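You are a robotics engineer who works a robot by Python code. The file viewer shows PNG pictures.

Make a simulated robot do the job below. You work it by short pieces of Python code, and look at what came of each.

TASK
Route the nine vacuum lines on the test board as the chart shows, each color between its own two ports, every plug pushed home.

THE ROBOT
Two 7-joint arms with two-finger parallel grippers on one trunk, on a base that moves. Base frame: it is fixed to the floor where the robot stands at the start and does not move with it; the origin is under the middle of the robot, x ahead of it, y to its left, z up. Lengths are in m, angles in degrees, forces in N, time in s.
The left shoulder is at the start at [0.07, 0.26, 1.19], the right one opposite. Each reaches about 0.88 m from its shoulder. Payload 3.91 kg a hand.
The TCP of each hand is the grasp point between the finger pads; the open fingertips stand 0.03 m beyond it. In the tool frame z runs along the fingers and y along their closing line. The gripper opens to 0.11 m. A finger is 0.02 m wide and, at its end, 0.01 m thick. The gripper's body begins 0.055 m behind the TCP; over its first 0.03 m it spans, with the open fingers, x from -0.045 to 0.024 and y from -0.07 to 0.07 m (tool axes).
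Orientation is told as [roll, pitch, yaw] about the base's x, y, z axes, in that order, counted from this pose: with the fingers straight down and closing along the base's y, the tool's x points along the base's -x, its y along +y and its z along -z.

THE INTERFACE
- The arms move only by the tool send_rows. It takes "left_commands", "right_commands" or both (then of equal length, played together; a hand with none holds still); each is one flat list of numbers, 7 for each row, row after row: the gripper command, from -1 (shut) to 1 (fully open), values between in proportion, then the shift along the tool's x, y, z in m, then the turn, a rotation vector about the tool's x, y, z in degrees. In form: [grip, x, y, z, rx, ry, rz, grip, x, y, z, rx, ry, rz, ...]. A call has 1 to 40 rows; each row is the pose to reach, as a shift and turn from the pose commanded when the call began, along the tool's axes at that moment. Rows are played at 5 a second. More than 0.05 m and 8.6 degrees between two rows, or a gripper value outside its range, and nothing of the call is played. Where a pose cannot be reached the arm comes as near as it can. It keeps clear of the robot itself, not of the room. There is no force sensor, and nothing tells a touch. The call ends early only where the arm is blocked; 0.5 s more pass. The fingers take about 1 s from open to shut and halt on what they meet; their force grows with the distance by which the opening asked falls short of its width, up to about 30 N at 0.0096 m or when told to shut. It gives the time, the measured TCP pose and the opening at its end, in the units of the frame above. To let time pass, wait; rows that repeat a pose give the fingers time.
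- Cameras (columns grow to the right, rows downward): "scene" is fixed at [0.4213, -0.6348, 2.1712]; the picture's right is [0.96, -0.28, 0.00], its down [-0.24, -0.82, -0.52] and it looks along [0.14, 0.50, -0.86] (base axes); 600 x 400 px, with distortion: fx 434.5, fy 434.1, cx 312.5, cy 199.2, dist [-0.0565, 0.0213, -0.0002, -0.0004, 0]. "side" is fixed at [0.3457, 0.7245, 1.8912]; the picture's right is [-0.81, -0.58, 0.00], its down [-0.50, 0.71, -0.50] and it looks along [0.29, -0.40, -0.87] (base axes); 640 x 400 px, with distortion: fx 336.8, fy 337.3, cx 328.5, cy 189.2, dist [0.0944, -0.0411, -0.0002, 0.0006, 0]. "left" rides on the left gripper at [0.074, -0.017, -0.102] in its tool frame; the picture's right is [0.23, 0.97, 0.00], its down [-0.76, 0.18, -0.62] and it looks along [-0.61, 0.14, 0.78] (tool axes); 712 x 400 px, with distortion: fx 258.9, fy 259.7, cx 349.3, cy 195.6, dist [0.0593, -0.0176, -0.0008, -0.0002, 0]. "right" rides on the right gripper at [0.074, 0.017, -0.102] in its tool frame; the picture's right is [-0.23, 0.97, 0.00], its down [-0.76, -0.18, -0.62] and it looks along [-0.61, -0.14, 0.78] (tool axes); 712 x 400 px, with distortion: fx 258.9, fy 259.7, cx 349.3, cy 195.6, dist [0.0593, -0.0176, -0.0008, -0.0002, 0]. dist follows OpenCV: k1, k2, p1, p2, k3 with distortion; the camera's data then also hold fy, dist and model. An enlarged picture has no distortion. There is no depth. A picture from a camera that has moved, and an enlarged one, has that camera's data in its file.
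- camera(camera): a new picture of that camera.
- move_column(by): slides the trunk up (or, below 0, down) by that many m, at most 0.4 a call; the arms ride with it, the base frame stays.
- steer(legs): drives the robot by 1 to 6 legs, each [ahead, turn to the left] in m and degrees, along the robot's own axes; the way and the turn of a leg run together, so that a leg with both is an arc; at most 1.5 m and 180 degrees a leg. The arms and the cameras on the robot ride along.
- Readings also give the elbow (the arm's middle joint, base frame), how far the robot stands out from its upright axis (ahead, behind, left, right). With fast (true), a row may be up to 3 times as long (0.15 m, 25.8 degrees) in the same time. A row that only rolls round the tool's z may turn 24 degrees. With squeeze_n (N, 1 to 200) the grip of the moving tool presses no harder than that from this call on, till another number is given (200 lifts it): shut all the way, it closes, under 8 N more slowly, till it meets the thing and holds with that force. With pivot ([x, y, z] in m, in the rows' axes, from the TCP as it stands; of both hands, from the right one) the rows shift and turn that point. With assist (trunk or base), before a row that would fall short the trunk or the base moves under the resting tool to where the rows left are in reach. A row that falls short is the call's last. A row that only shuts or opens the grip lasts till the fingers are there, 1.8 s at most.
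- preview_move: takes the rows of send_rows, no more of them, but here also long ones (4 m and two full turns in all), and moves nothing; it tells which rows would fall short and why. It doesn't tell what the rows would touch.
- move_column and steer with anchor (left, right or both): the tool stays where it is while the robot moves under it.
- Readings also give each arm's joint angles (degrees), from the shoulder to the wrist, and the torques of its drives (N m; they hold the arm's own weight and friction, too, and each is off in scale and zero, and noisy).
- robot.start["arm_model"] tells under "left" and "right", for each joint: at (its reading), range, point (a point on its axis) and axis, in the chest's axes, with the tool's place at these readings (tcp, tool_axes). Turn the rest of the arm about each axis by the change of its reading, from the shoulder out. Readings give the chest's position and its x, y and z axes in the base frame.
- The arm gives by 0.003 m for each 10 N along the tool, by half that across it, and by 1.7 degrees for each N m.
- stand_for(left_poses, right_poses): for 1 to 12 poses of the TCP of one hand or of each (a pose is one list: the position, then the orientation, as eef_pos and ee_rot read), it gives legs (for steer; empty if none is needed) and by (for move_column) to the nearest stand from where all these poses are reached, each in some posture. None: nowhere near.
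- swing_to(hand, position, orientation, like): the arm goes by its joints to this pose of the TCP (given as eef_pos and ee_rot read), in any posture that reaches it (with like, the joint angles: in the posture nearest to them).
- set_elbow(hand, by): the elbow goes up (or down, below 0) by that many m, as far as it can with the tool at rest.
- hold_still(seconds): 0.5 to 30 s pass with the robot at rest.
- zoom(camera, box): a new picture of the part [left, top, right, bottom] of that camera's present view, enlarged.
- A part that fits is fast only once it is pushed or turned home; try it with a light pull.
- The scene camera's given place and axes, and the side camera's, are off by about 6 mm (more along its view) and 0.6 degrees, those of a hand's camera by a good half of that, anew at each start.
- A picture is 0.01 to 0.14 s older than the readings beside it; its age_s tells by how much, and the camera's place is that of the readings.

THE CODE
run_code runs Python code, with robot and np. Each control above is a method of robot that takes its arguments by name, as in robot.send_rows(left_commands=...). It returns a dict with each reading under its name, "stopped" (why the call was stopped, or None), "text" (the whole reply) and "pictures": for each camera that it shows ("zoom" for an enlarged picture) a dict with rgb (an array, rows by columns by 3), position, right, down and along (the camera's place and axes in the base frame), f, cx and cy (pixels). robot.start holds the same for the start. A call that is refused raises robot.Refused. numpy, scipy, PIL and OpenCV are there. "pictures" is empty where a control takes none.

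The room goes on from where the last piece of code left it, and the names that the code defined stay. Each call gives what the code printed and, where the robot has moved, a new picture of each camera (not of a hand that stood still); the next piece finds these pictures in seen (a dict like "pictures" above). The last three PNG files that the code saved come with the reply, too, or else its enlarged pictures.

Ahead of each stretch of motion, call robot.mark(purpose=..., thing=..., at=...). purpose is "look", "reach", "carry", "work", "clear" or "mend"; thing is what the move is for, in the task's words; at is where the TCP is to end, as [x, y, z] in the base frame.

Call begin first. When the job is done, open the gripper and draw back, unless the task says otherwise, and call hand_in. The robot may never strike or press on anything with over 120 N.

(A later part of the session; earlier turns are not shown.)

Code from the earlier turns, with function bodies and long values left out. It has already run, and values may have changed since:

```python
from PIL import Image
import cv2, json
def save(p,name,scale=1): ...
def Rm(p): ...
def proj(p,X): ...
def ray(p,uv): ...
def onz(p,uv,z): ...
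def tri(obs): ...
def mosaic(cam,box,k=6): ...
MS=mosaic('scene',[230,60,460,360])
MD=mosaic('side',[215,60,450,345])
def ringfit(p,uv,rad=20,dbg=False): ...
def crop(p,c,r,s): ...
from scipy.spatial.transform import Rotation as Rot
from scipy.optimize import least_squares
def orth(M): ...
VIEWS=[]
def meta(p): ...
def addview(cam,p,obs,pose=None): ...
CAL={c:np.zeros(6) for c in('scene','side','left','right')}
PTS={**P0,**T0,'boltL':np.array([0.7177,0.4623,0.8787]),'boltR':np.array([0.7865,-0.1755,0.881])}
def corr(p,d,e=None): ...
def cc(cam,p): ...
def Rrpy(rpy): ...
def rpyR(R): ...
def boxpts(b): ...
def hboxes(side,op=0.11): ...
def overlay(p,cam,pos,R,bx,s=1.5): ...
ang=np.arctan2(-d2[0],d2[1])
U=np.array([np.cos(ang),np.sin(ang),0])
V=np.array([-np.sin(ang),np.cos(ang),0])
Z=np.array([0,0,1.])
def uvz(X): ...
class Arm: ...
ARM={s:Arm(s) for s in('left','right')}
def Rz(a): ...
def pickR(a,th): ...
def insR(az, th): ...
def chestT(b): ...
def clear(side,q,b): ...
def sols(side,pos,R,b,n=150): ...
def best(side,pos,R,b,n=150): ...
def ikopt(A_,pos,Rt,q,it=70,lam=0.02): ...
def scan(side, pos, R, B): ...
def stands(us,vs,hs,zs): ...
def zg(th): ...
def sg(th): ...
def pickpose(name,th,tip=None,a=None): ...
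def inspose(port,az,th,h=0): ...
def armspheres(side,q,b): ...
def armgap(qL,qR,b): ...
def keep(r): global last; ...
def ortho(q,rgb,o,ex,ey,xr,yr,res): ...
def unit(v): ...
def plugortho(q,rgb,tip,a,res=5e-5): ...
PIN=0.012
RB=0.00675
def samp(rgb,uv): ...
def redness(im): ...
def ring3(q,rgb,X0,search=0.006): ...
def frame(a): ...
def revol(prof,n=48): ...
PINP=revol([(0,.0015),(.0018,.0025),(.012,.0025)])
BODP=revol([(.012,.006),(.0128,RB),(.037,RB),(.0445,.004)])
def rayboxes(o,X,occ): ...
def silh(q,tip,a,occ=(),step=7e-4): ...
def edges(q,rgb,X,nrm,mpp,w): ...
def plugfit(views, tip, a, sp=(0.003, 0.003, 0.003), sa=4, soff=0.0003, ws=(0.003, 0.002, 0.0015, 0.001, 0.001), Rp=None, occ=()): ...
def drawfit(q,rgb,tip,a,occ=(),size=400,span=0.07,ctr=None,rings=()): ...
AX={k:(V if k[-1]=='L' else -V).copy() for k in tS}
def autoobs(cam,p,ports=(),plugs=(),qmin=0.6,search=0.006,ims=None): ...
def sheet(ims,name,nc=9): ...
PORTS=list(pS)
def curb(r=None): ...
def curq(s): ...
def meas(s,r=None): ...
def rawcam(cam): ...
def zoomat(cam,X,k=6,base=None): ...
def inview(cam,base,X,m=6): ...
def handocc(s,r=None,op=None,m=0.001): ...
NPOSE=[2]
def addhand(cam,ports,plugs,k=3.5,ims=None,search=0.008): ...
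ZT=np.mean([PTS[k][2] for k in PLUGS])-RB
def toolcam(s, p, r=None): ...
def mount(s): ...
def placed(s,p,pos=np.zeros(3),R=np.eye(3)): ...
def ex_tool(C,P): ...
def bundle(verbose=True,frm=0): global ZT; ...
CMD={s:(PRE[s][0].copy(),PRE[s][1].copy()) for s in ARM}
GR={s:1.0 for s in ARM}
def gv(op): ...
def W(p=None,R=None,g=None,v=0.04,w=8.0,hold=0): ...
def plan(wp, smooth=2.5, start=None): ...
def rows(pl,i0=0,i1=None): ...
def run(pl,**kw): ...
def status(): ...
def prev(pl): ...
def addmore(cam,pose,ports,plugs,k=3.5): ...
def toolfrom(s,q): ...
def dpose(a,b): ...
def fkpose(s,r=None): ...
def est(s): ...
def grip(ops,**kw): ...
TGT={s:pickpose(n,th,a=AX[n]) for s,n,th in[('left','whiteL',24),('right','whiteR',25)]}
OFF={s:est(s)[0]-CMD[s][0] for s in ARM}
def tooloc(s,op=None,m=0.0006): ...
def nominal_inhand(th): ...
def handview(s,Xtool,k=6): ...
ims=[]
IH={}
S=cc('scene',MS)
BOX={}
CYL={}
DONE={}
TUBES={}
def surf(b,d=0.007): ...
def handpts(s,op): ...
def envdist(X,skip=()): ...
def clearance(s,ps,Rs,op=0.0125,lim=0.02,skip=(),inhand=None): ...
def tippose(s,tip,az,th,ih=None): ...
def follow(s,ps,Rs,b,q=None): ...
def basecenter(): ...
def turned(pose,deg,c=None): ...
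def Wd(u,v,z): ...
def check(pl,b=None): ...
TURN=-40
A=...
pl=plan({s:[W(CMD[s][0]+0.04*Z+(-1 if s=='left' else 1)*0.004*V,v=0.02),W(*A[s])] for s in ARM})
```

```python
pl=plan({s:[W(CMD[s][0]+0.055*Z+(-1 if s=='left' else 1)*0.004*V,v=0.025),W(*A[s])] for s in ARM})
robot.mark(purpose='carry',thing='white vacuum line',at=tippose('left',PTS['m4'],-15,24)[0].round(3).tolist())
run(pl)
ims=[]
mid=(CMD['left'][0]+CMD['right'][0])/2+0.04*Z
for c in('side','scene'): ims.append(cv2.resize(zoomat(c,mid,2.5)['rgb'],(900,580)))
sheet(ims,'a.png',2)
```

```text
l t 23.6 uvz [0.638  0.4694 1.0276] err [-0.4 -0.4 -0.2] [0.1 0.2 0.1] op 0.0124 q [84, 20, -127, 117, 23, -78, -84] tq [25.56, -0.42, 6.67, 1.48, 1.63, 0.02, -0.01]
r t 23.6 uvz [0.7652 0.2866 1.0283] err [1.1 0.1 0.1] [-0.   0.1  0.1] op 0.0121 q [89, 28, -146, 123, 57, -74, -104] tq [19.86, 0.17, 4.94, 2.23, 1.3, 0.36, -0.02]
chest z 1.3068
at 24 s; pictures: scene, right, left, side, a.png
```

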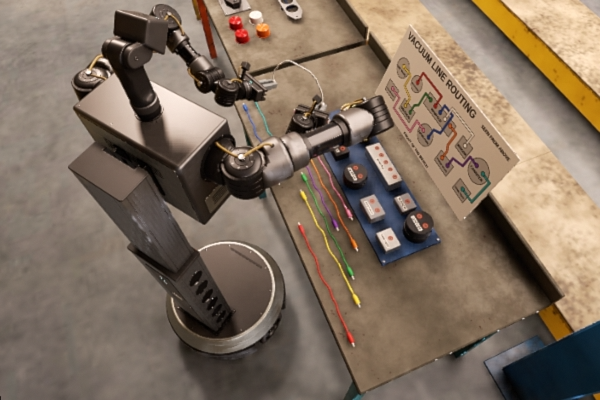

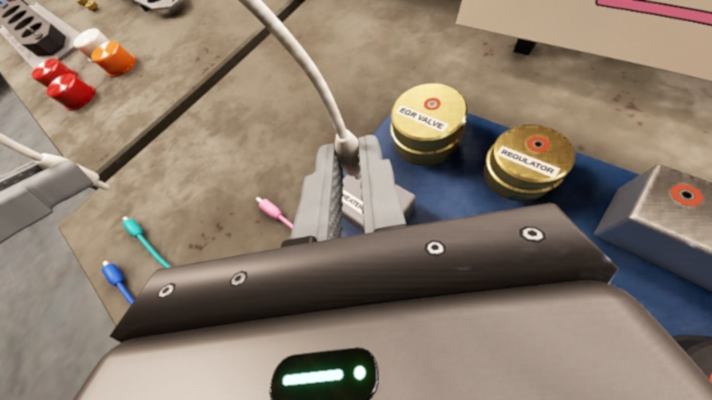

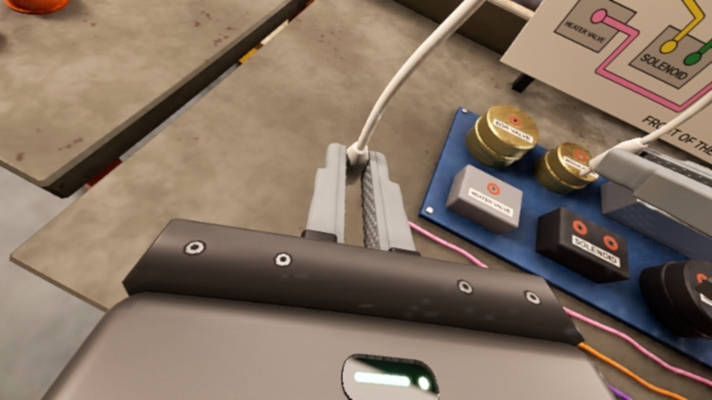

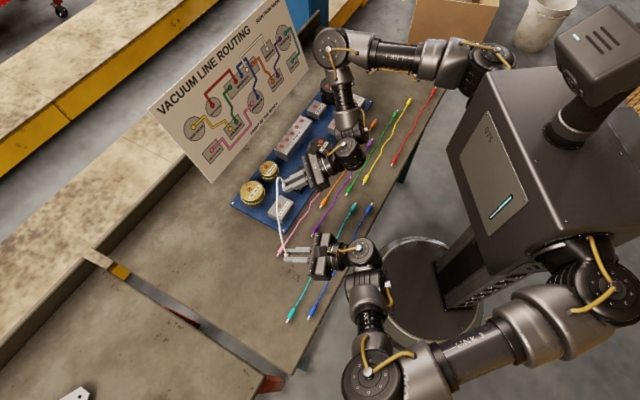

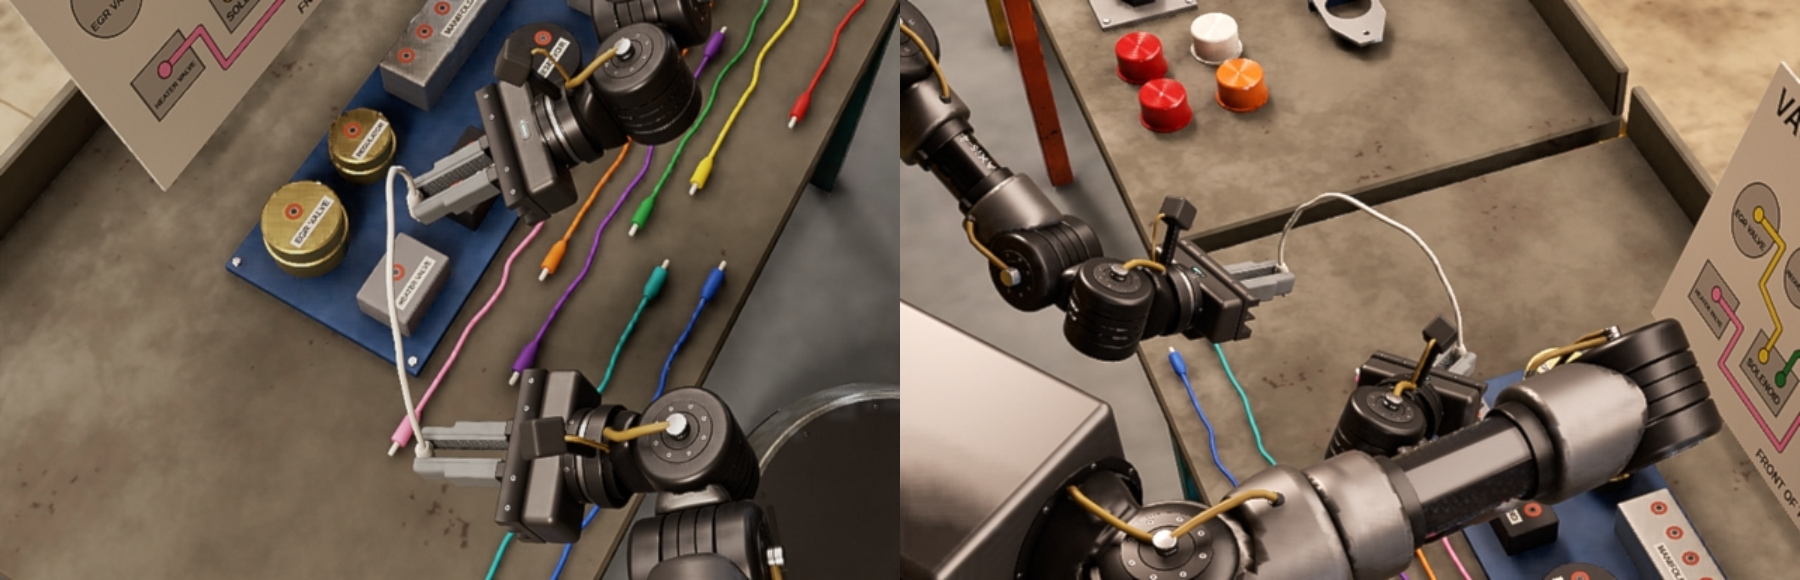

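```python
OTHER={'left':'right','right':'left'}
ims=[]
E={s:est(s) for s in ARM}
for s in ARM:
    t,a=IH[s]; p=handview(s,t-0.02*a,5); ims.append(drawfit(cc(s,p),p['rgb'],t,a,tooloc(s),size=500,span=0.04))
    pe,Re=E[s]; X=pe+Re@(t-0.02*a)
    for c in(OTHER[s],'scene','side'):
        z=zoomat(c,X,5 if c in ARM else 6); ims.append(drawfit(cc(c,z),z['rgb'],pe+Re@t,Re@a,handocc(s),size=500,span=0.11))
sheet(ims,'a.png',4)
```

```text
at 24 s; pictures: a.png
```

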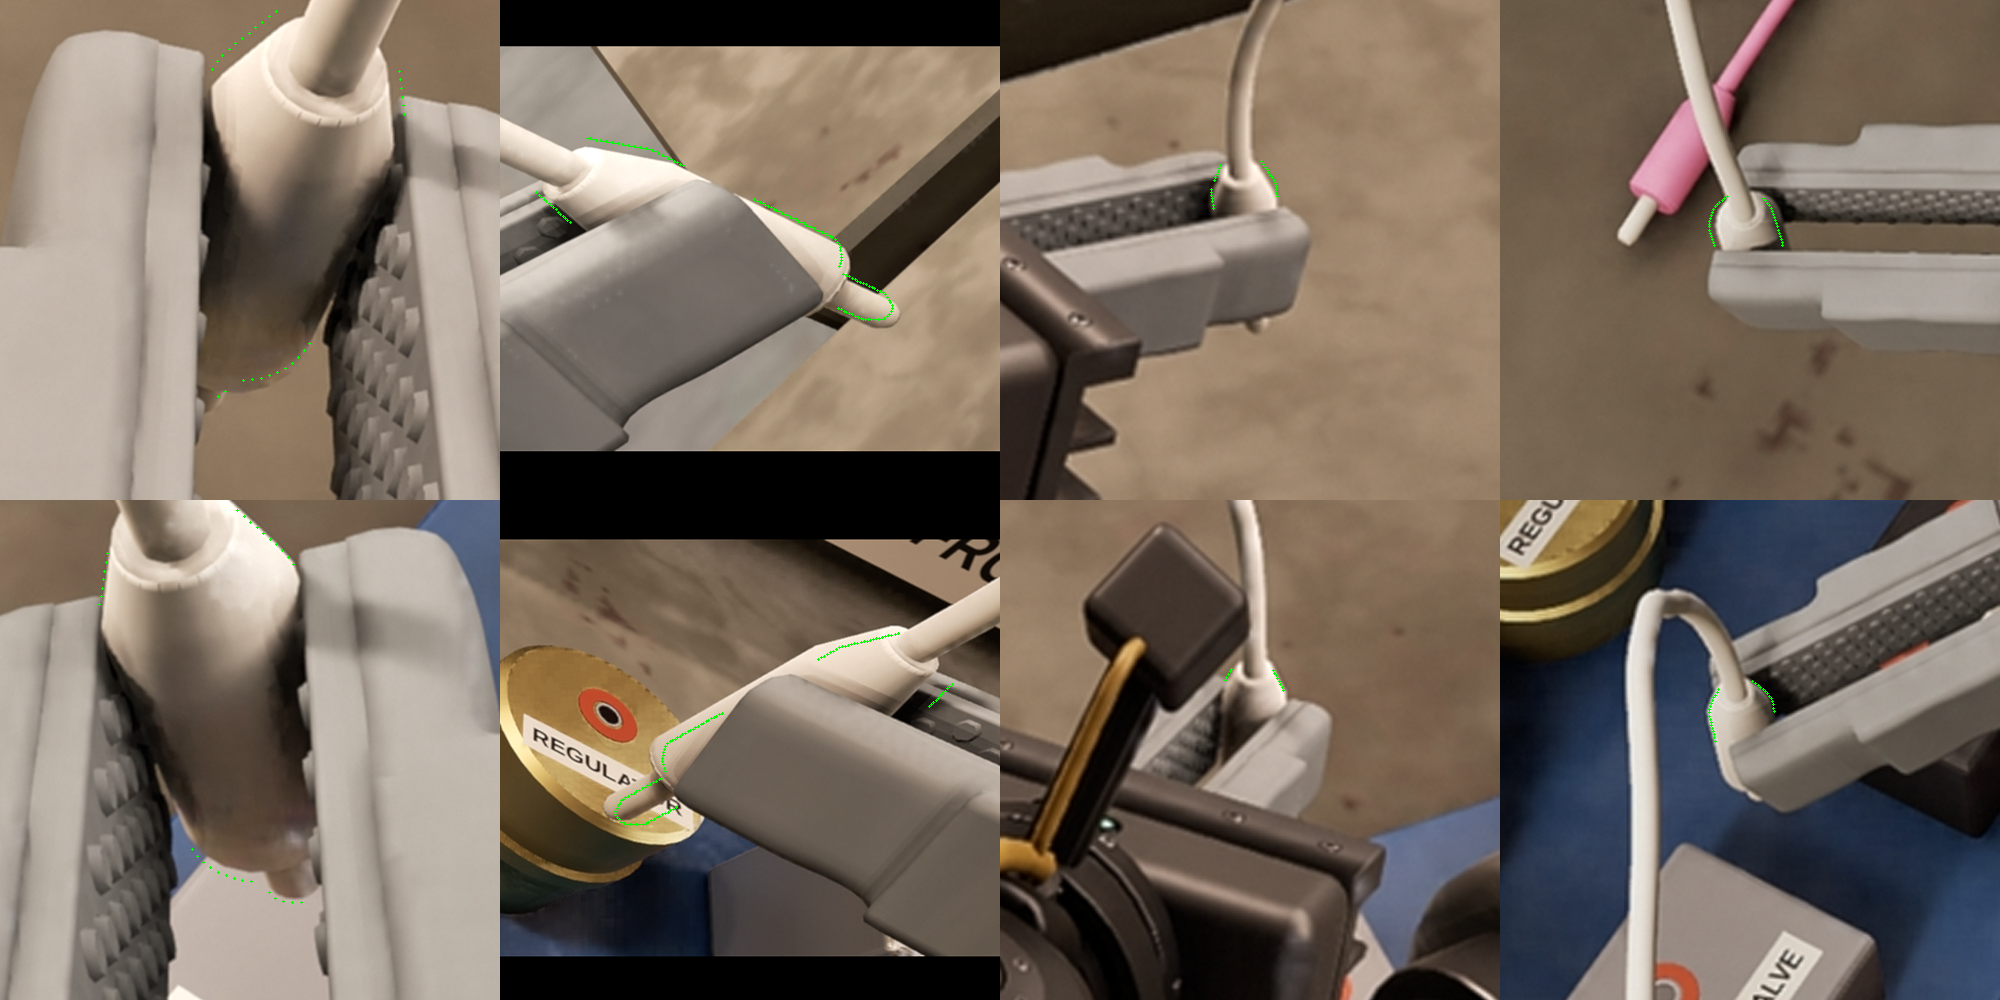

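```python
n0=len(VIEWS)
addhand('left',PORTS,[],k=4,search=0.004);addhand('right',PORTS,['pinkL','tealL','blueL'],k=4,search=0.004)
def steer(turn,ahead=0):
    h0=curb(); E0={s:est(s) for s in ARM}
    r=keep(robot.steer(legs=[[ahead,turn]]))
    for s in ARM:
        e=est(s); CMD[s]=(e[0],e[1])
    print('base',r['robot x, y, heading'],'rel heading',round(curb()[2]-np.degrees(ang),1)); return r
robot.mark(purpose='carry',thing='white vacuum line',at=tippose('left',PTS['m4'],-15,24)[0].round(3).tolist())
steer(-40); status()
addhand('left',PORTS,[],k=4,search=0.004);addhand('right',PORTS,[],k=4,search=0.004)
bundle(frm=n0)
Image.fromarray(np.zeros((8,8,3),np.uint8)).save('a.png')
```

```text
left L6 ['egr', 'reg', 'heat', 'sol1', 'sol2']
right R7 ['egr', 'reg', 'm1', 'pinkL', 'tealL', 'blueL']
base [0.196, 0.1261, 1.4] rel heading -5.1
l t 26.0 uvz [0.7749 0.1044 1.0273] err [-1.1 -0.8 -0.3] [-0. -0. -0.] op 0.0124 q [84, 20, -128, 117, 24, -78, -85] tq [24.85, -0.73, 6.96, 1.65, 1.6, -0.03, -0.07]
r t 26.0 uvz [ 0.7535 -0.1159  1.0279] err [ 0.3 -0.2 -1. ] [-0.   0.1 -0.1] op 0.012 q [88, 29, -146, 123, 58, -73, -105] tq [19.0, 0.57, 5.51, 1.5, 1.17, 0.37, 0.04]
chest z 1.3106
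left L8 ['egr', 'reg', 'm1', 'm2', 'm3', 'm5', 'pur1', 'pur2', 'sen', 'can1', 'can2', 'tank']
right R9 ['reg', 'heat', 'sol1', 'sol2', 'm1', 'm2', 'm3', 'm4', 'm5', 'sen', 'res1', 'res2', 'can1', 'can2', 'tank']
[('l', 'L6', 2, 0.1), ('l', 'L6', 1, 0.3), ('l', 'L6', 2, 0.2), ('r', 'R7', 1, 0.1), ('r', 'R7', 1, 0.1), ('r', 'R7', 1, 0.1), ('r', 'R7', 1, 0.3), ('r', 'R7', 1, 0.1), ('r', 'R7', 1, 0.1), ('l', 'L8', 1, 0.1), ('l', 'L8', 1, 0.1), ('l', 'L8', 3, 0.1), ('l', 'L8', 1, 0.2), ('l', 'L8', 2, 0.2), ('l', 'L8', 2, 0.4), ('l', 'L8', 1, 0.1), ('l', 'L8', 1, 0.1), ('r', 'R9', 1, 0.2), ('r', 'R9', 3, 0.5), ('r', 'R9', 4, 0.2), ('r', 'R9', 2, 0.3), ('r', 'R9', 2, 0.1), ('r', 'R9', 2, 0.1), ('r', 'R9', 1, 0.1)]
scene [0.8 0.5 0.5] [-0.27 -0.39 -0.16] sd [1.3 1.2 1.2]
side [1.7 2.8 5.8] [-0.04 -0.07 -0.39] sd [0.8 0.9 0.8]
left [-2.5 -2.5 -7. ] [-0.07  0.   -0.25] sd [0.1 0.2 0.4]
right [-0.8  1.6 -2.3] [0.12 0.06 0.41] sd [0.1 0.2 0.4]
sd m3 [0.46 0.34 0.48] m3 [0.9128 0.1629 0.9167] ZT 0.8602
at 26 s; pictures: scene, right, left, side, a.png
```

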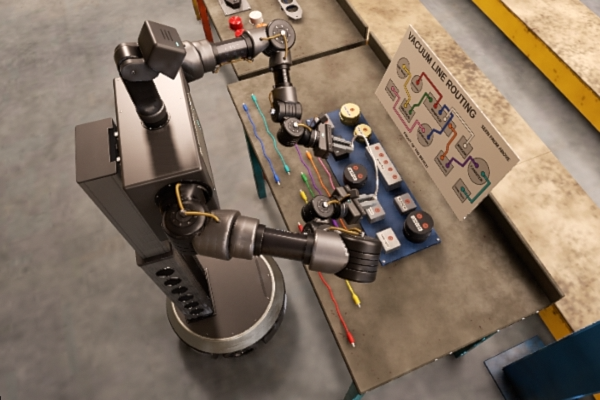

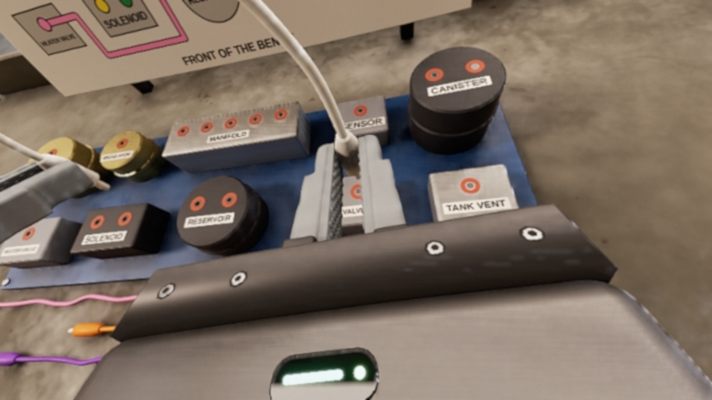

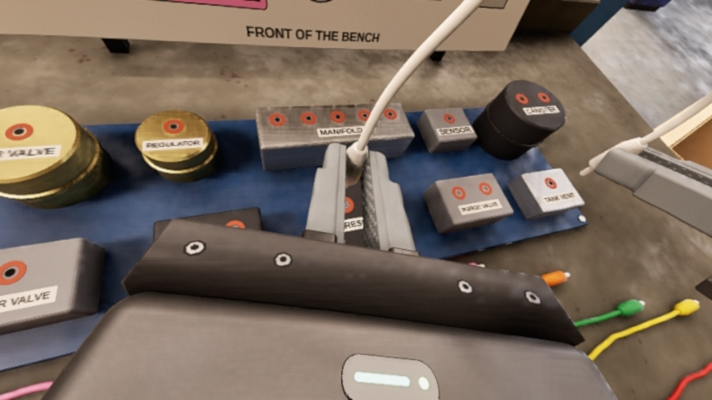

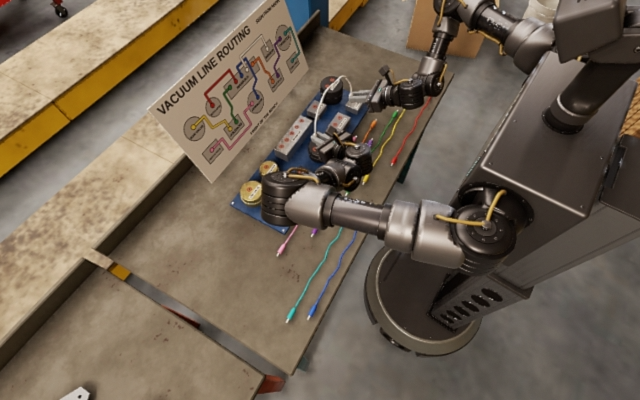

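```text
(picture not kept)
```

```python
def allocc(poses=None):
    out=[]
    for s in ARM:
        b=handocc(s,m=0.0006)
        if poses and s in poses: b=[(poses[s][0],poses[s][1],x[2]) for x in b]
        out+=b
    return out
def locate(s,maxtiles=6,k=4,verbose=True,store=False):
    pe,Re=est(s); base=placed(s,rawcam(s),pe,Re); q=cc(s,base); occ=allocc()
    todo=[n for n in PORTS if n not in DONE and inview(s,base,PTS[n],10) and not rayboxes(q['position'],PTS[n][None]+0.004*np.array([U,-U,V,-V]),occ).any()]
    todo.sort(key=lambda n:np.linalg.norm(PTS[n]-pe)); obs=[];tiles=0
    while todo and tiles<maxtiles:
        p=placed(s,zoomat(s,PTS[todo[0]],k,base),pe,Re); tiles+=1; o=autoobs(s,p,todo,[],qmin=0.55,search=0.003)
        if o: obs.append((p,o))
        todo=[x for x in todo[1:] if x not in o]
    sp=np.r_[[.0004]*3,[np.radians(.06)]*3]
    def res(e):
        r=[e/sp]
        for p,o in obs:
            qq=corr(p,CAL[s],e)
            for n,(uv,_) in o.items():
                sg_=np.hypot(0.25,6e-5*p['f']/np.linalg.norm(PTS[n]-qq['position'])); r.append((proj(qq,PTS[n])-uv)/sg_)
        return np.concatenate(r)
    sol=least_squares(res,np.zeros(6),x_scale=1e-3,loss='soft_l1'); pv=toolfrom(s,corr(base,sol.x))
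    if verbose: print(' locate',s,[n for _,o in obs for n in o],'maxres',np.abs(sol.fun[6:]).max().round(1) if obs else None,'vis-est',dpose(pv,(pe,Re))[0],'vis-cmd',*dpose(pv,CMD[s]))
    if store and obs:
        pose='%s%d'%(s[0].upper(),NPOSE[0]); NPOSE[0]+=1
        for p,o in obs: addview(s,p,o,pose)
    return pv
def inhand(s,poses,ims=None,fixed=(),rings=(),sp=(.002,.0003,.002),sa=(3,.5,3),ws=(2.5e-3,2e-3,1.5e-3,1e-3,7e-4,7e-4)):
    p,R=poses[s]; t,a=IH[s]; tip=p+R@t; aw=R@a; views=[];so=[]
    for c in(s,OTHER[s])+tuple(fixed):
        base=placed(c,rawcam(c),*poses[c]) if c in ARM else rawcam(c)
        if not inview(c,base,tip-0.01*aw,4): continue
        z=zoomat(c,tip-(0.018 if c==s else 0.012)*aw,5 if c in ARM else 6,base)
        if c in ARM: z=placed(c,z,*poses[c])
        views.append((cc(c,z),z['rgb'])); so.append(5e-5 if c==s else 1.2e-4 if c in ARM else 2e-4)
    occ=allocc(poses); f=plugfit(views,tip,aw,sp=sp,sa=sa,soff=so,ws=ws,Rp=R,occ=occ)
    tl=R.T@(f['tip']-p); al=R.T@f['a']
    print(' inhand',s,'tip',(tl*1e3).round(2),'d',((tl-t)*1e3).round(2),'th',np.degrees(np.arctan2(al[2],-al[0])).round(1),'ay',np.degrees(al[1]).round(1),'n',f['n'],'q',np.round(f['q'],2),'off',(f['off']*1e3).round(2).tolist(),'sd',(f['sd'][:3]*1e3).round(2))
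    if ims is not None:
        for i,((q,rgb),tv) in enumerate(zip(views,f['tv'])): ims.append(drawfit(q,rgb,tv,f['a'],occ,size=450,span=0.045 if i==0 else 0.08,rings=rings,ctr=tv-0.012*f['a']))
    return tl,al
POS={s:locate(s) for s in ARM}; ims=[]
for s in ARM: IH[s]=inhand(s,POS,ims)
sheet(ims,'a.png',4)
print(nominal_inhand(24),nominal_inhand(25))
```

```text
locate left ['m2', 'm1', 'm3', 'm4', 'm5', 'pur1', 'pur2', 'reg', 'heat', 'egr', 'sen', 'can1'] maxres 4.2 vis-est [-0.02 -0.1   0.3 ] vis-cmd [-0.02 -0.1   0.3 ] [-0.16 -0.07 -0.05]
 locate right ['tank', 'can1', 'sen', 'can2', 'res2', 'res1', 'm5', 'm4', 'm3', 'm2', 'm1', 'reg', 'sol2', 'sol1'] maxres 0.8 vis-est [ 0.09 -0.75  0.26] vis-cmd [ 0.09 -0.75  0.26] [-0.12 -0.16 -0.01]
 inhand left tip [-25.63  -0.04  39.36] d [-1.75 -0.04  0.08] th 24.0 ay -0.2 n [25, 129] q [1.   0.88] off [[0.0, 0.0], [-0.01, -0.01]] sd [0.11 0.18 0.15]
 inhand right tip [-24.01   0.06  40.65] d [-0.44  0.06  0.84] th 24.4 ay 0.2 n [29, 134] q [0.97 0.93] off [[0.0, 0.01], [0.01, -0.06]] sd [0.11 0.19 0.14]
(array([-0.02387399,  0.        ,  0.0392801 ]), array([-0.91354546,  0.        ,  0.40673664])) (array([-0.023564  ,  0.        ,  0.03980325]), array([-0.90630779,  0.        ,  0.42261826]))
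at 26 s; pictures: a.png
```

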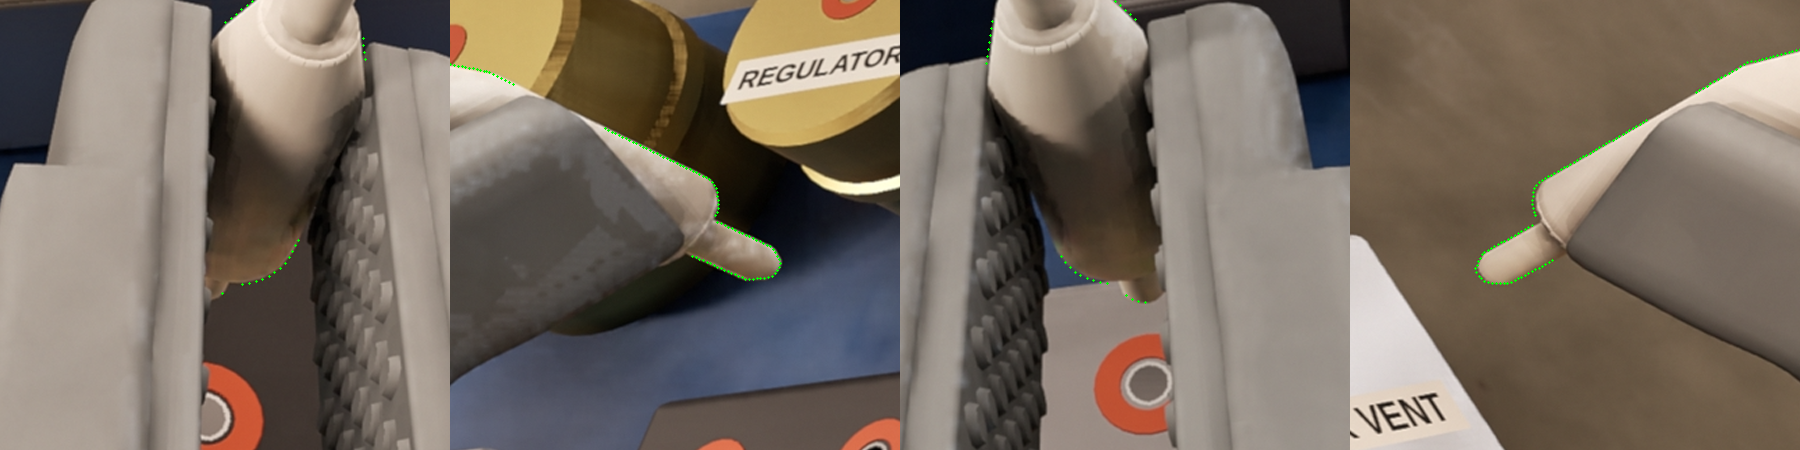

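```python
for s in ARM: CMD[s]=POS[s]
JOB={'left':('m4',-15,24),'right':('sen',0,25)}
def tp(s,h,du=0,dv=0): pt,az,th=JOB[s]; return tippose(s,PTS[pt]+h*Z+du*U+dv*V,az,th)
pl=plan({s:[W(*tp(s,0.03,-0.005)),W(*tp(s,0.005),v=0.015)] for s in ARM})
check(pl);r=prev(pl)
if 'every row' in r['text']:
    robot.mark(purpose='carry',thing='white vacuum line',at=tp('left',0.005)[0].round(3).tolist())
    run(pl)
    POS={s:locate(s,store=True) for s in ARM}; ims=[]
    for s in ARM:
        t,a=inhand(s,POS,ims,rings=[PTS[JOB[s][0]]]); p,R=POS[s]; print(s,'tip-port mm',(uvz(p+R@t-PTS[JOB[s][0]])*1e3).round(2),'tilt',np.degrees(uvz(R@a)[:2]).round(2))
    sheet(ims,'a.png',4)
```

```text
left margin [24, 34, 40, 40, 37, 34, 33, 32, 32] e 0.0 [  59.    9.  -93.   76.   15.  -57. -104.] [(5.3, 'plug', 'man')]
right margin [22, 26, 33, 40, 48, 52, 51, 50, 50] e 0.0 [  54.   27.  -87.   84.   16.  -51. -108.] [(5.4, 'plug', 'sen')]
gap [130, 117, 97, 75, 55, 43, 38, 38, 38]
span [206, 196, 179, 161, 145, 135, 131, 131, 131]
rows 9 | every row is in reach
l t 28.4 uvz [0.9007 0.0316 0.9594] err [-0.1  0.5 -1.7] [-0.  -0.3 -0.2] op 0.0124 q [67, 9, -105, 77, 6, -59, -85] tq [28.9, -1.95, 7.28, 1.63, 1.99, -0.08, -0.03]
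r t 28.4 uvz [ 0.8983 -0.1069  0.9432] err [-0.  -0.4 -1.7] [0.3 0.1 0.1] op 0.012 q [71, 25, -113, 85, 11, -54, -80] tq [23.16, 1.73, 7.63, 1.29, 1.65, 0.02, 0.0]
chest z 1.3077
 locate left ['m3', 'm2', 'm1', 'sen', 'can1', 'can2'] maxres 1.8 vis-est [ 0.17 -0.45  2.02] vis-cmd [-0.34 -0.2   0.34] [-0.07 -0.2  -0.08]
 locate right ['can1', 'm5', 'm4', 'can2'] maxres 0.4 vis-est [ 0.32 -0.57  1.24] vis-cmd [ 0.05 -0.66  0.03] [0.28 0.08 0.16]
 inhand left tip [-25.99  -0.05  39.68] d [-0.36 -0.02  0.32] th 23.8 ay -0.2 n [26, 74] q [0.96 0.85] off [[0.0, -0.0], [-0.0, 0.02]] sd [0.13 0.17 0.17]
left tip-port mm [-0.07 -0.31  4.97] tilt [ 0.07 -0.02]
 inhand right tip [-24.16   0.09  40.65] d [-0.16  0.03  0.01] th 24.4 ay 0.2 n [29, 47] q [0.83 0.98] off [[0.0, 0.0], [0.01, -0.02]] sd [0.16 0.17 0.2 ]
right tip-port mm [-0.06 -0.41  4.84] tilt [-0.12  0.29]
at 28 s; pictures: scene, right, left, side, a.png
```

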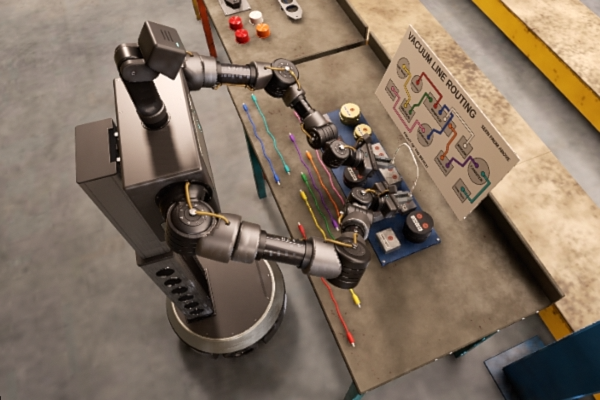

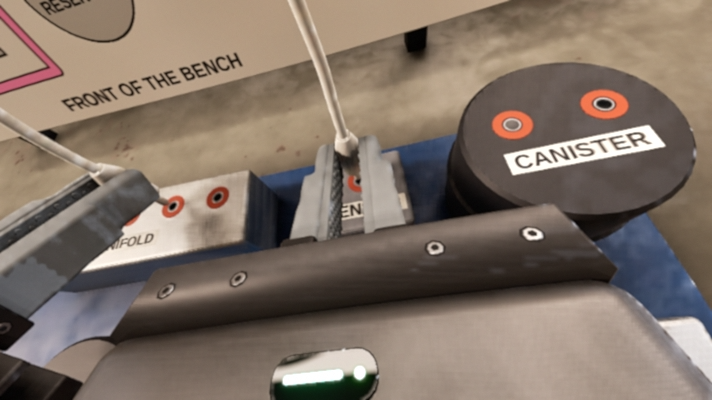

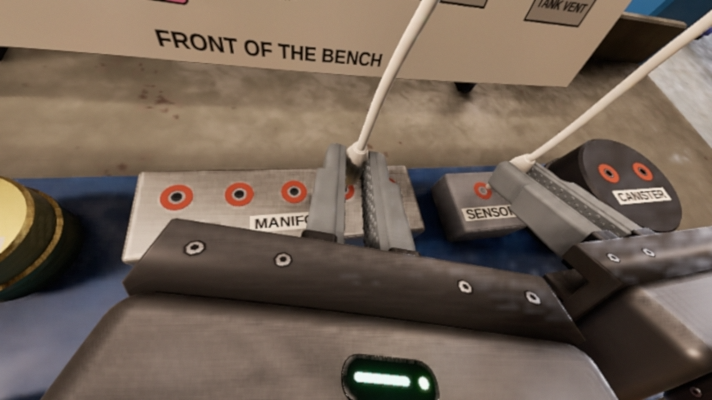

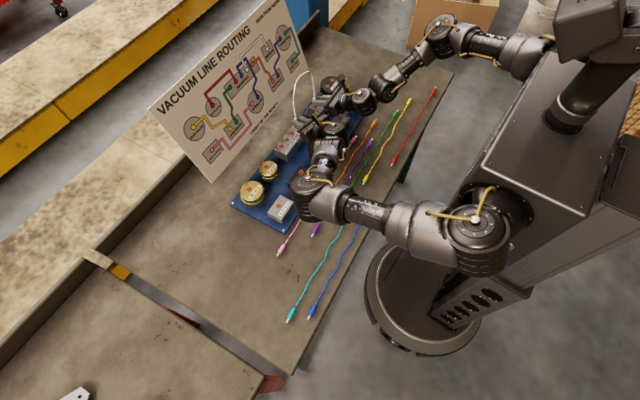

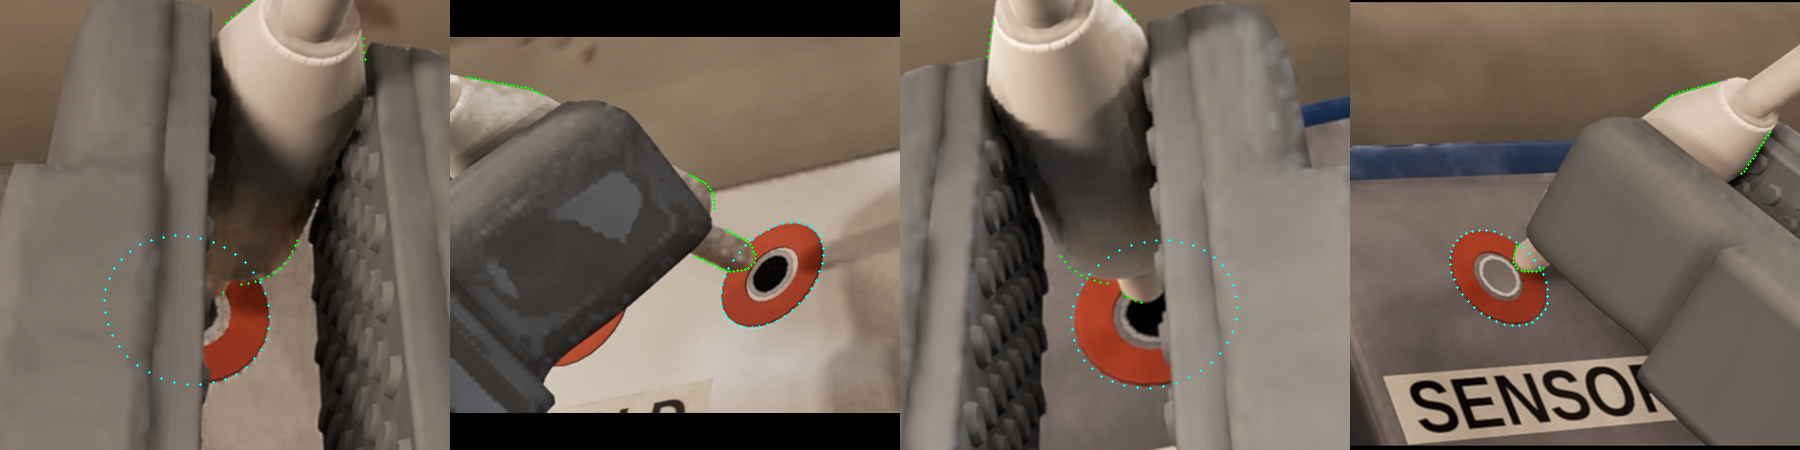

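```python
def force(s,r,r0):
    # force of the hand on the world, from drive torques (rough)
    q=np.radians(r[s+'_joint angles']); p,R,P,A=ARM[s].fk(q); g=p+R@[0,0,0.028]; J=np.cross(A,g-P); dt=np.array(r[s+'_joint torques'])-np.array(r0[s+'_joint torques'])
    w=1/np.array([.4,.4,.25,.25,.06,.06,.05]); F=np.linalg.lstsq(J*w[:,None],dt*w,rcond=None)[0]; return uvz(Rz(curb(r)[2])@F).round(1)
def measure(hands,ims=None,store=False,update=False):
    global POS
    POS={s:locate(s,store=store) for s in ARM}; out={}
    for s in hands:
        t,a=inhand(s,POS,ims,rings=[PTS[JOB[s][0]]]); p,R=POS[s]; out[s]=p+R@t-PTS[JOB[s][0]]
        if update: IH[s]=(t,a)
        print(s,'tip-port mm',(uvz(out[s])*1e3).round(2),'tilt',np.degrees(uvz(R@a)[:2]).round(2))
    return out
ERR={'left':Wd(-0.07,-0.31,4.97)*1e-3,'right':Wd(-0.06,-0.41,4.84)*1e-3}
r0=last; HOME={s:CMD[s][0]-ERR[s]-PIN*Z for s in ARM}
pl=plan({s:[W(HOME[s]+(PIN+0.002)*Z,v=0.003),W(HOME[s]-0.002*Z,v=0.004)] for s in ARM},smooth=1.5)
robot.mark(purpose='work',thing='white vacuum line plugs',at=HOME['left'].round(3).tolist())
run(pl); print([force(s,last,r0) for s in ARM])
ims=[];measure(ARM,ims);sheet(ims,'a.png',4)
```

```text
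l t 30.1 uvz [0.9005 0.0316 0.9461] err [-0.3  0.2  4. ] [-0.1 -0.8  0.1] op 0.0124 q [66, 8, -107, 74, 9, -58, -85] tq [20.28, -2.2, 3.26, 1.29, -0.27, 0.32, -0.06]
r t 30.1 uvz [ 0.8978 -0.1062  0.9295] err [-0.6 -0.   3.4] [ 0.4 -0.6 -0.1] op 0.0121 q [69, 24, -115, 82, 14, -53, -81] tq [15.46, -0.24, 4.24, 1.78, -0.23, 0.99, 0.07]
chest z 1.3079
[array([  0.1,  -1.1, -12.9]), array([  3.1,   3.1, -12.1])]
 locate left ['m3', 'm2', 'm1', 'can1', 'can2'] maxres 0.7 vis-est [-0.13 -0.53  1.8 ] vis-cmd [-0.65 -0.3   5.79] [-0.25 -0.74  0.17]
 locate right ['can1', 'm5', 'can2'] maxres 0.6 vis-est [ 0.39 -0.33  1.16] vis-cmd [-0.25 -0.69  5.02] [ 0.23 -0.75 -0.08]
 inhand left tip [-25.91  -0.06  39.68] d [-0.28 -0.02  0.31] th 23.9 ay -0.2 n [25, 74] q [0.96 0.59] off [[0.0, -0.0], [-0.01, 0.0]] sd [0.16 0.18 0.2 ]
left tip-port mm [ 0.12 -0.11 -8.22] tilt [ 0.7  -0.22]
 inhand right tip [-2.405e+01  4.000e-02  4.108e+01] d [-0.05 -0.02  0.43] th 24.9 ay 0.2 n [31, 48] q [0.94 0.73] off [[-0.0, 0.0], [0.0, -0.01]] sd [0.22 0.19 0.22]
right tip-port mm [ 0.69 -0.15 -8.68] tilt [1.25 0.27]
at 30 s; pictures: scene, right, left, side, a.png
```

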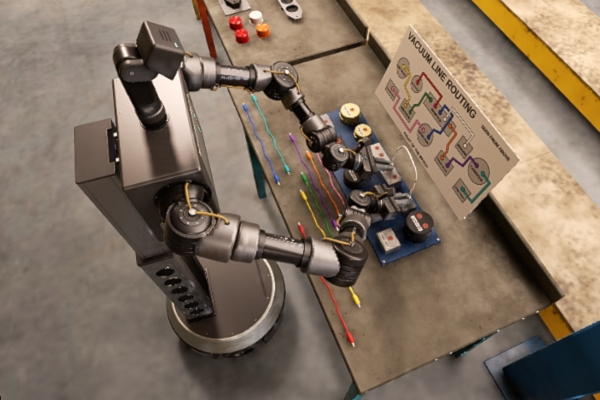

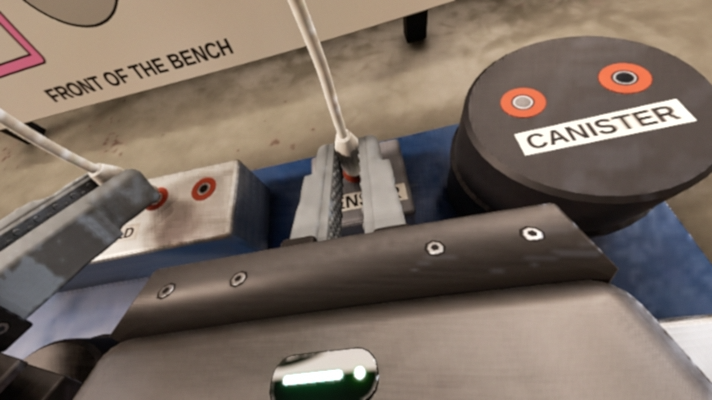

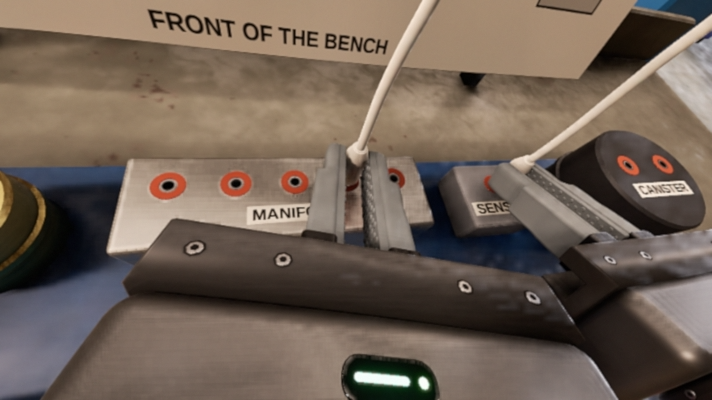

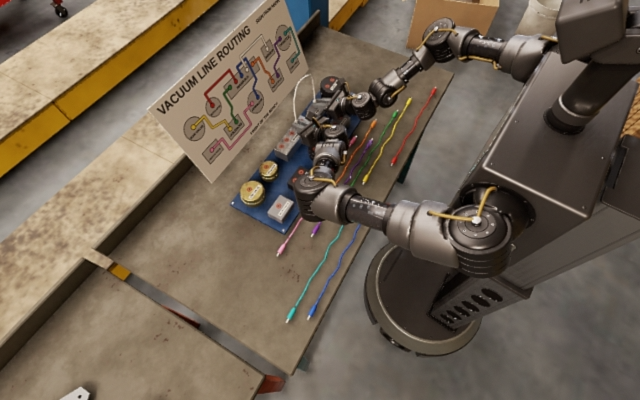

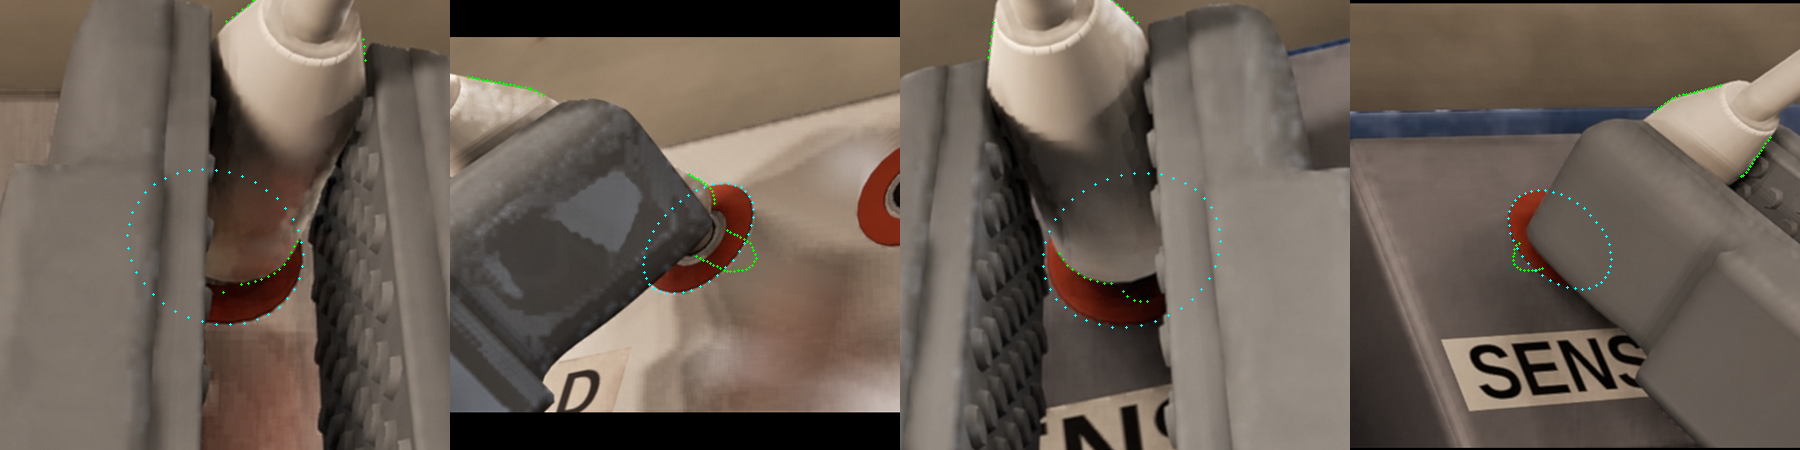

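```python
pl=plan({s:[W(HOME[s]-0.009*Z,v=0.003)] for s in ARM},smooth=1.0)
robot.mark(purpose='work',thing='white vacuum line plugs',at=HOME['left'].round(3).tolist())
run(pl); print([force(s,last,r0) for s in ARM])
ims=[];measure(ARM,ims);sheet(ims,'a.png',4)
```

```text
l t 31.0 uvz [0.9007 0.0319 0.9421] err [-0.1  0.5  7. ] [-0.2 -0.8  0.1] op 0.0124 q [66, 8, -108, 73, 10, -57, -85] tq [16.52, -1.98, 1.99, 1.55, -1.21, 0.26, 0.0]
r t 31.0 uvz [ 0.8979 -0.1052  0.9246] err [-0.5  1.   5.5] [ 0.5 -1.  -0.1] op 0.0121 q [69, 23, -115, 81, 15, -53, -81] tq [13.16, -1.37, 2.69, 1.92, -0.68, 1.0, 0.06]
chest z 1.3098
[array([ -2.2,   0. , -16.8]), array([  1.6,   3.1, -14.2])]
 locate left ['m3', 'm2', 'm1', 'can1', 'can2'] maxres 0.7 vis-est [-0.41 -0.5   0.78] vis-cmd [-0.68 -0.25  8.45] [-0.38 -0.81  0.19]
 locate right ['can1', 'm5', 'can2'] maxres 0.2 vis-est [ 0.5  -1.15  1.02] vis-cmd [-0.29 -0.62  7.67] [ 0.26 -0.93 -0.15]
 inhand left tip [-25.95  -0.08  39.73] d [-0.32 -0.04  0.37] th 24.0 ay -0.2 n [25, 73] q [0.96 0.53] off [[0.0, -0.0], [-0.01, 0.02]] sd [0.18 0.19 0.2 ]
left tip-port mm [  0.19  -0.13 -12.56] tilt [ 0.85 -0.36]
 inhand right tip [-2.404e+01  3.000e-02  4.116e+01] d [-0.04 -0.03  0.52] th 25.1 ay 0.1 n [29, 48] q [0.9  0.69] off [[-0.0, -0.0], [-0.0, 0.0]] sd [0.36 0.22 0.24]
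right tip-port mm [  0.86  -0.08 -12.97] tilt [1.56 0.33]
at 31 s; pictures: scene, right, left, side, a.png
```

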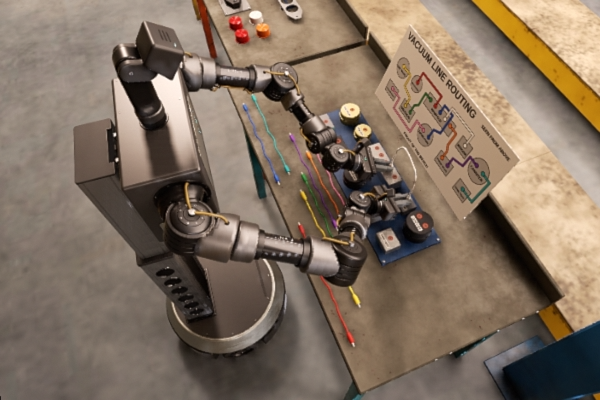

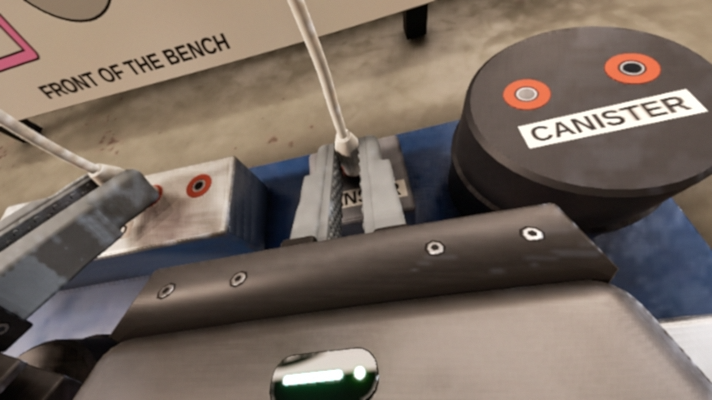

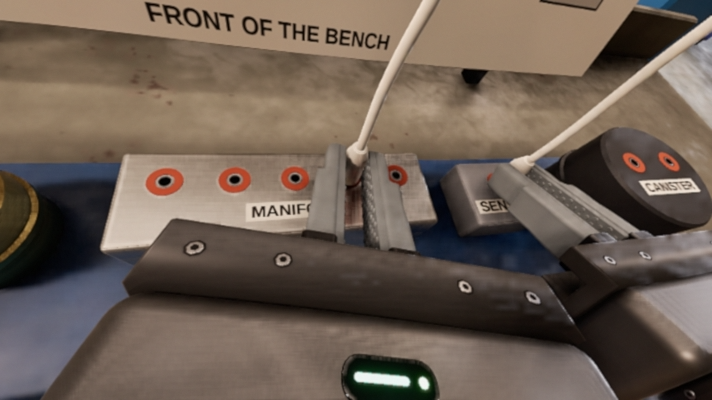

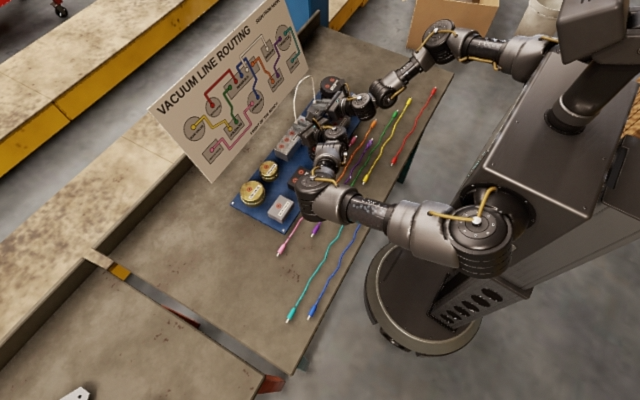

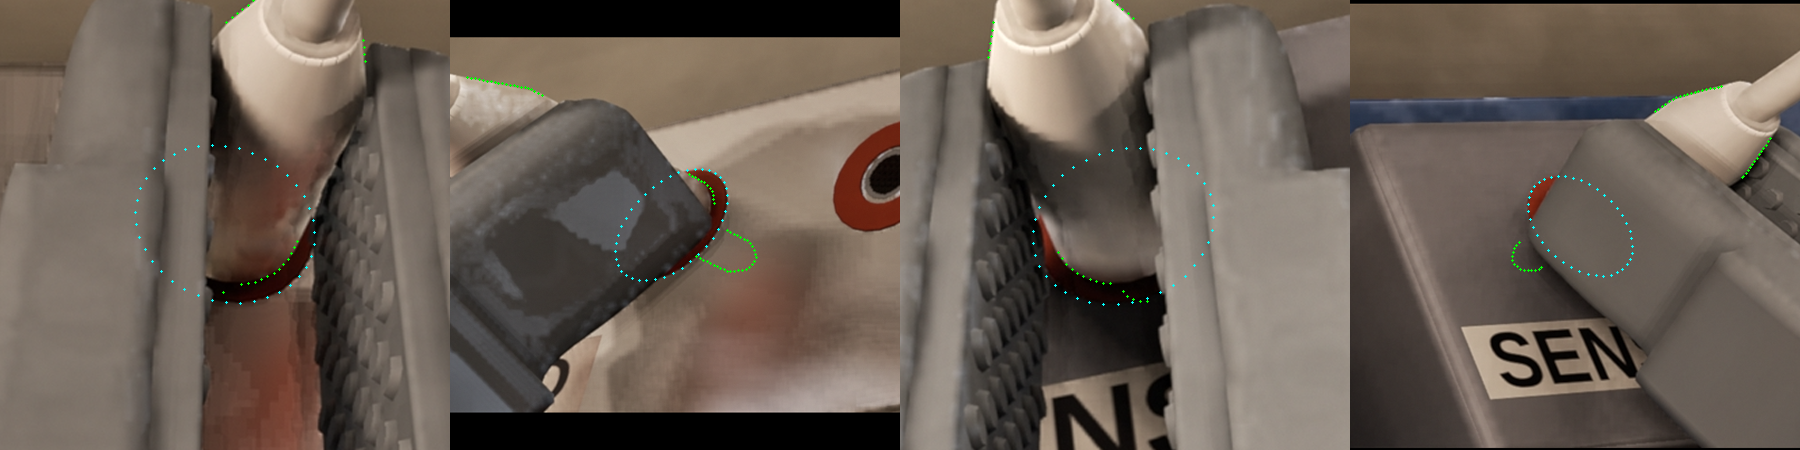

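```python
pl=plan({s:[W(HOME[s]-0.012*Z,v=0.003)] for s in ARM},smooth=1.0)
run(pl); print([force(s,last,r0) for s in ARM])
ims=[];measure(ARM,ims);sheet(ims,'a.png',4)
```

```text
l t 31.6 uvz [0.9005 0.032  0.942 ] err [-0.3  0.6  9.9] [-0.3 -1.2  0.2] op 0.0124 q [66, 7, -108, 73, 11, -57, -85] tq [12.35, -1.86, 0.48, 1.51, -2.38, 0.45, 0.04]
r t 31.6 uvz [ 0.8977 -0.1051  0.9245] err [-0.7  1.   8.4] [ 0.5 -1.1 -0.1] op 0.0121 q [69, 23, -116, 80, 16, -53, -81] tq [10.7, -0.63, 0.9, 1.6, -1.51, 1.28, 0.08]
chest z 1.3087
[array([ -1.9,  -0.6, -23.2]), array([  4.1,   3.6, -19.8])]
 locate left ['m3', 'm2', 'm1', 'can1', 'can2'] maxres 0.6 vis-est [-0.49 -0.39  0.98] vis-cmd [-0.86 -0.19 11.23] [-0.53 -1.19  0.26]
 locate right ['can1', 'm5', 'can2'] maxres 0.2 vis-est [ 0.67 -1.29  1.43] vis-cmd [-0.44 -0.62 10.55] [ 0.3  -1.16 -0.2 ]
 inhand left tip [-25.94  -0.08  39.68] d [-0.31 -0.04  0.32] th 23.9 ay -0.2 n [25, 73] q [0.96 0.53] off [[0.0, -0.0], [-0.01, 0.01]] sd [0.18 0.19 0.2 ]
left tip-port mm [  0.22  -0.13 -12.57] tilt [ 1.15 -0.49]
 inhand right tip [-2.404e+01  2.000e-02  4.118e+01] d [-0.03 -0.04  0.54] th 25.1 ay 0.1 n [29, 49] q [0.9  0.67] off [[-0.0, 0.0], [-0.0, -0.0]] sd [0.37 0.22 0.24]
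right tip-port mm [  0.88  -0.06 -12.97] tilt [1.78 0.37]
at 32 s; pictures: scene, side, a.png
```

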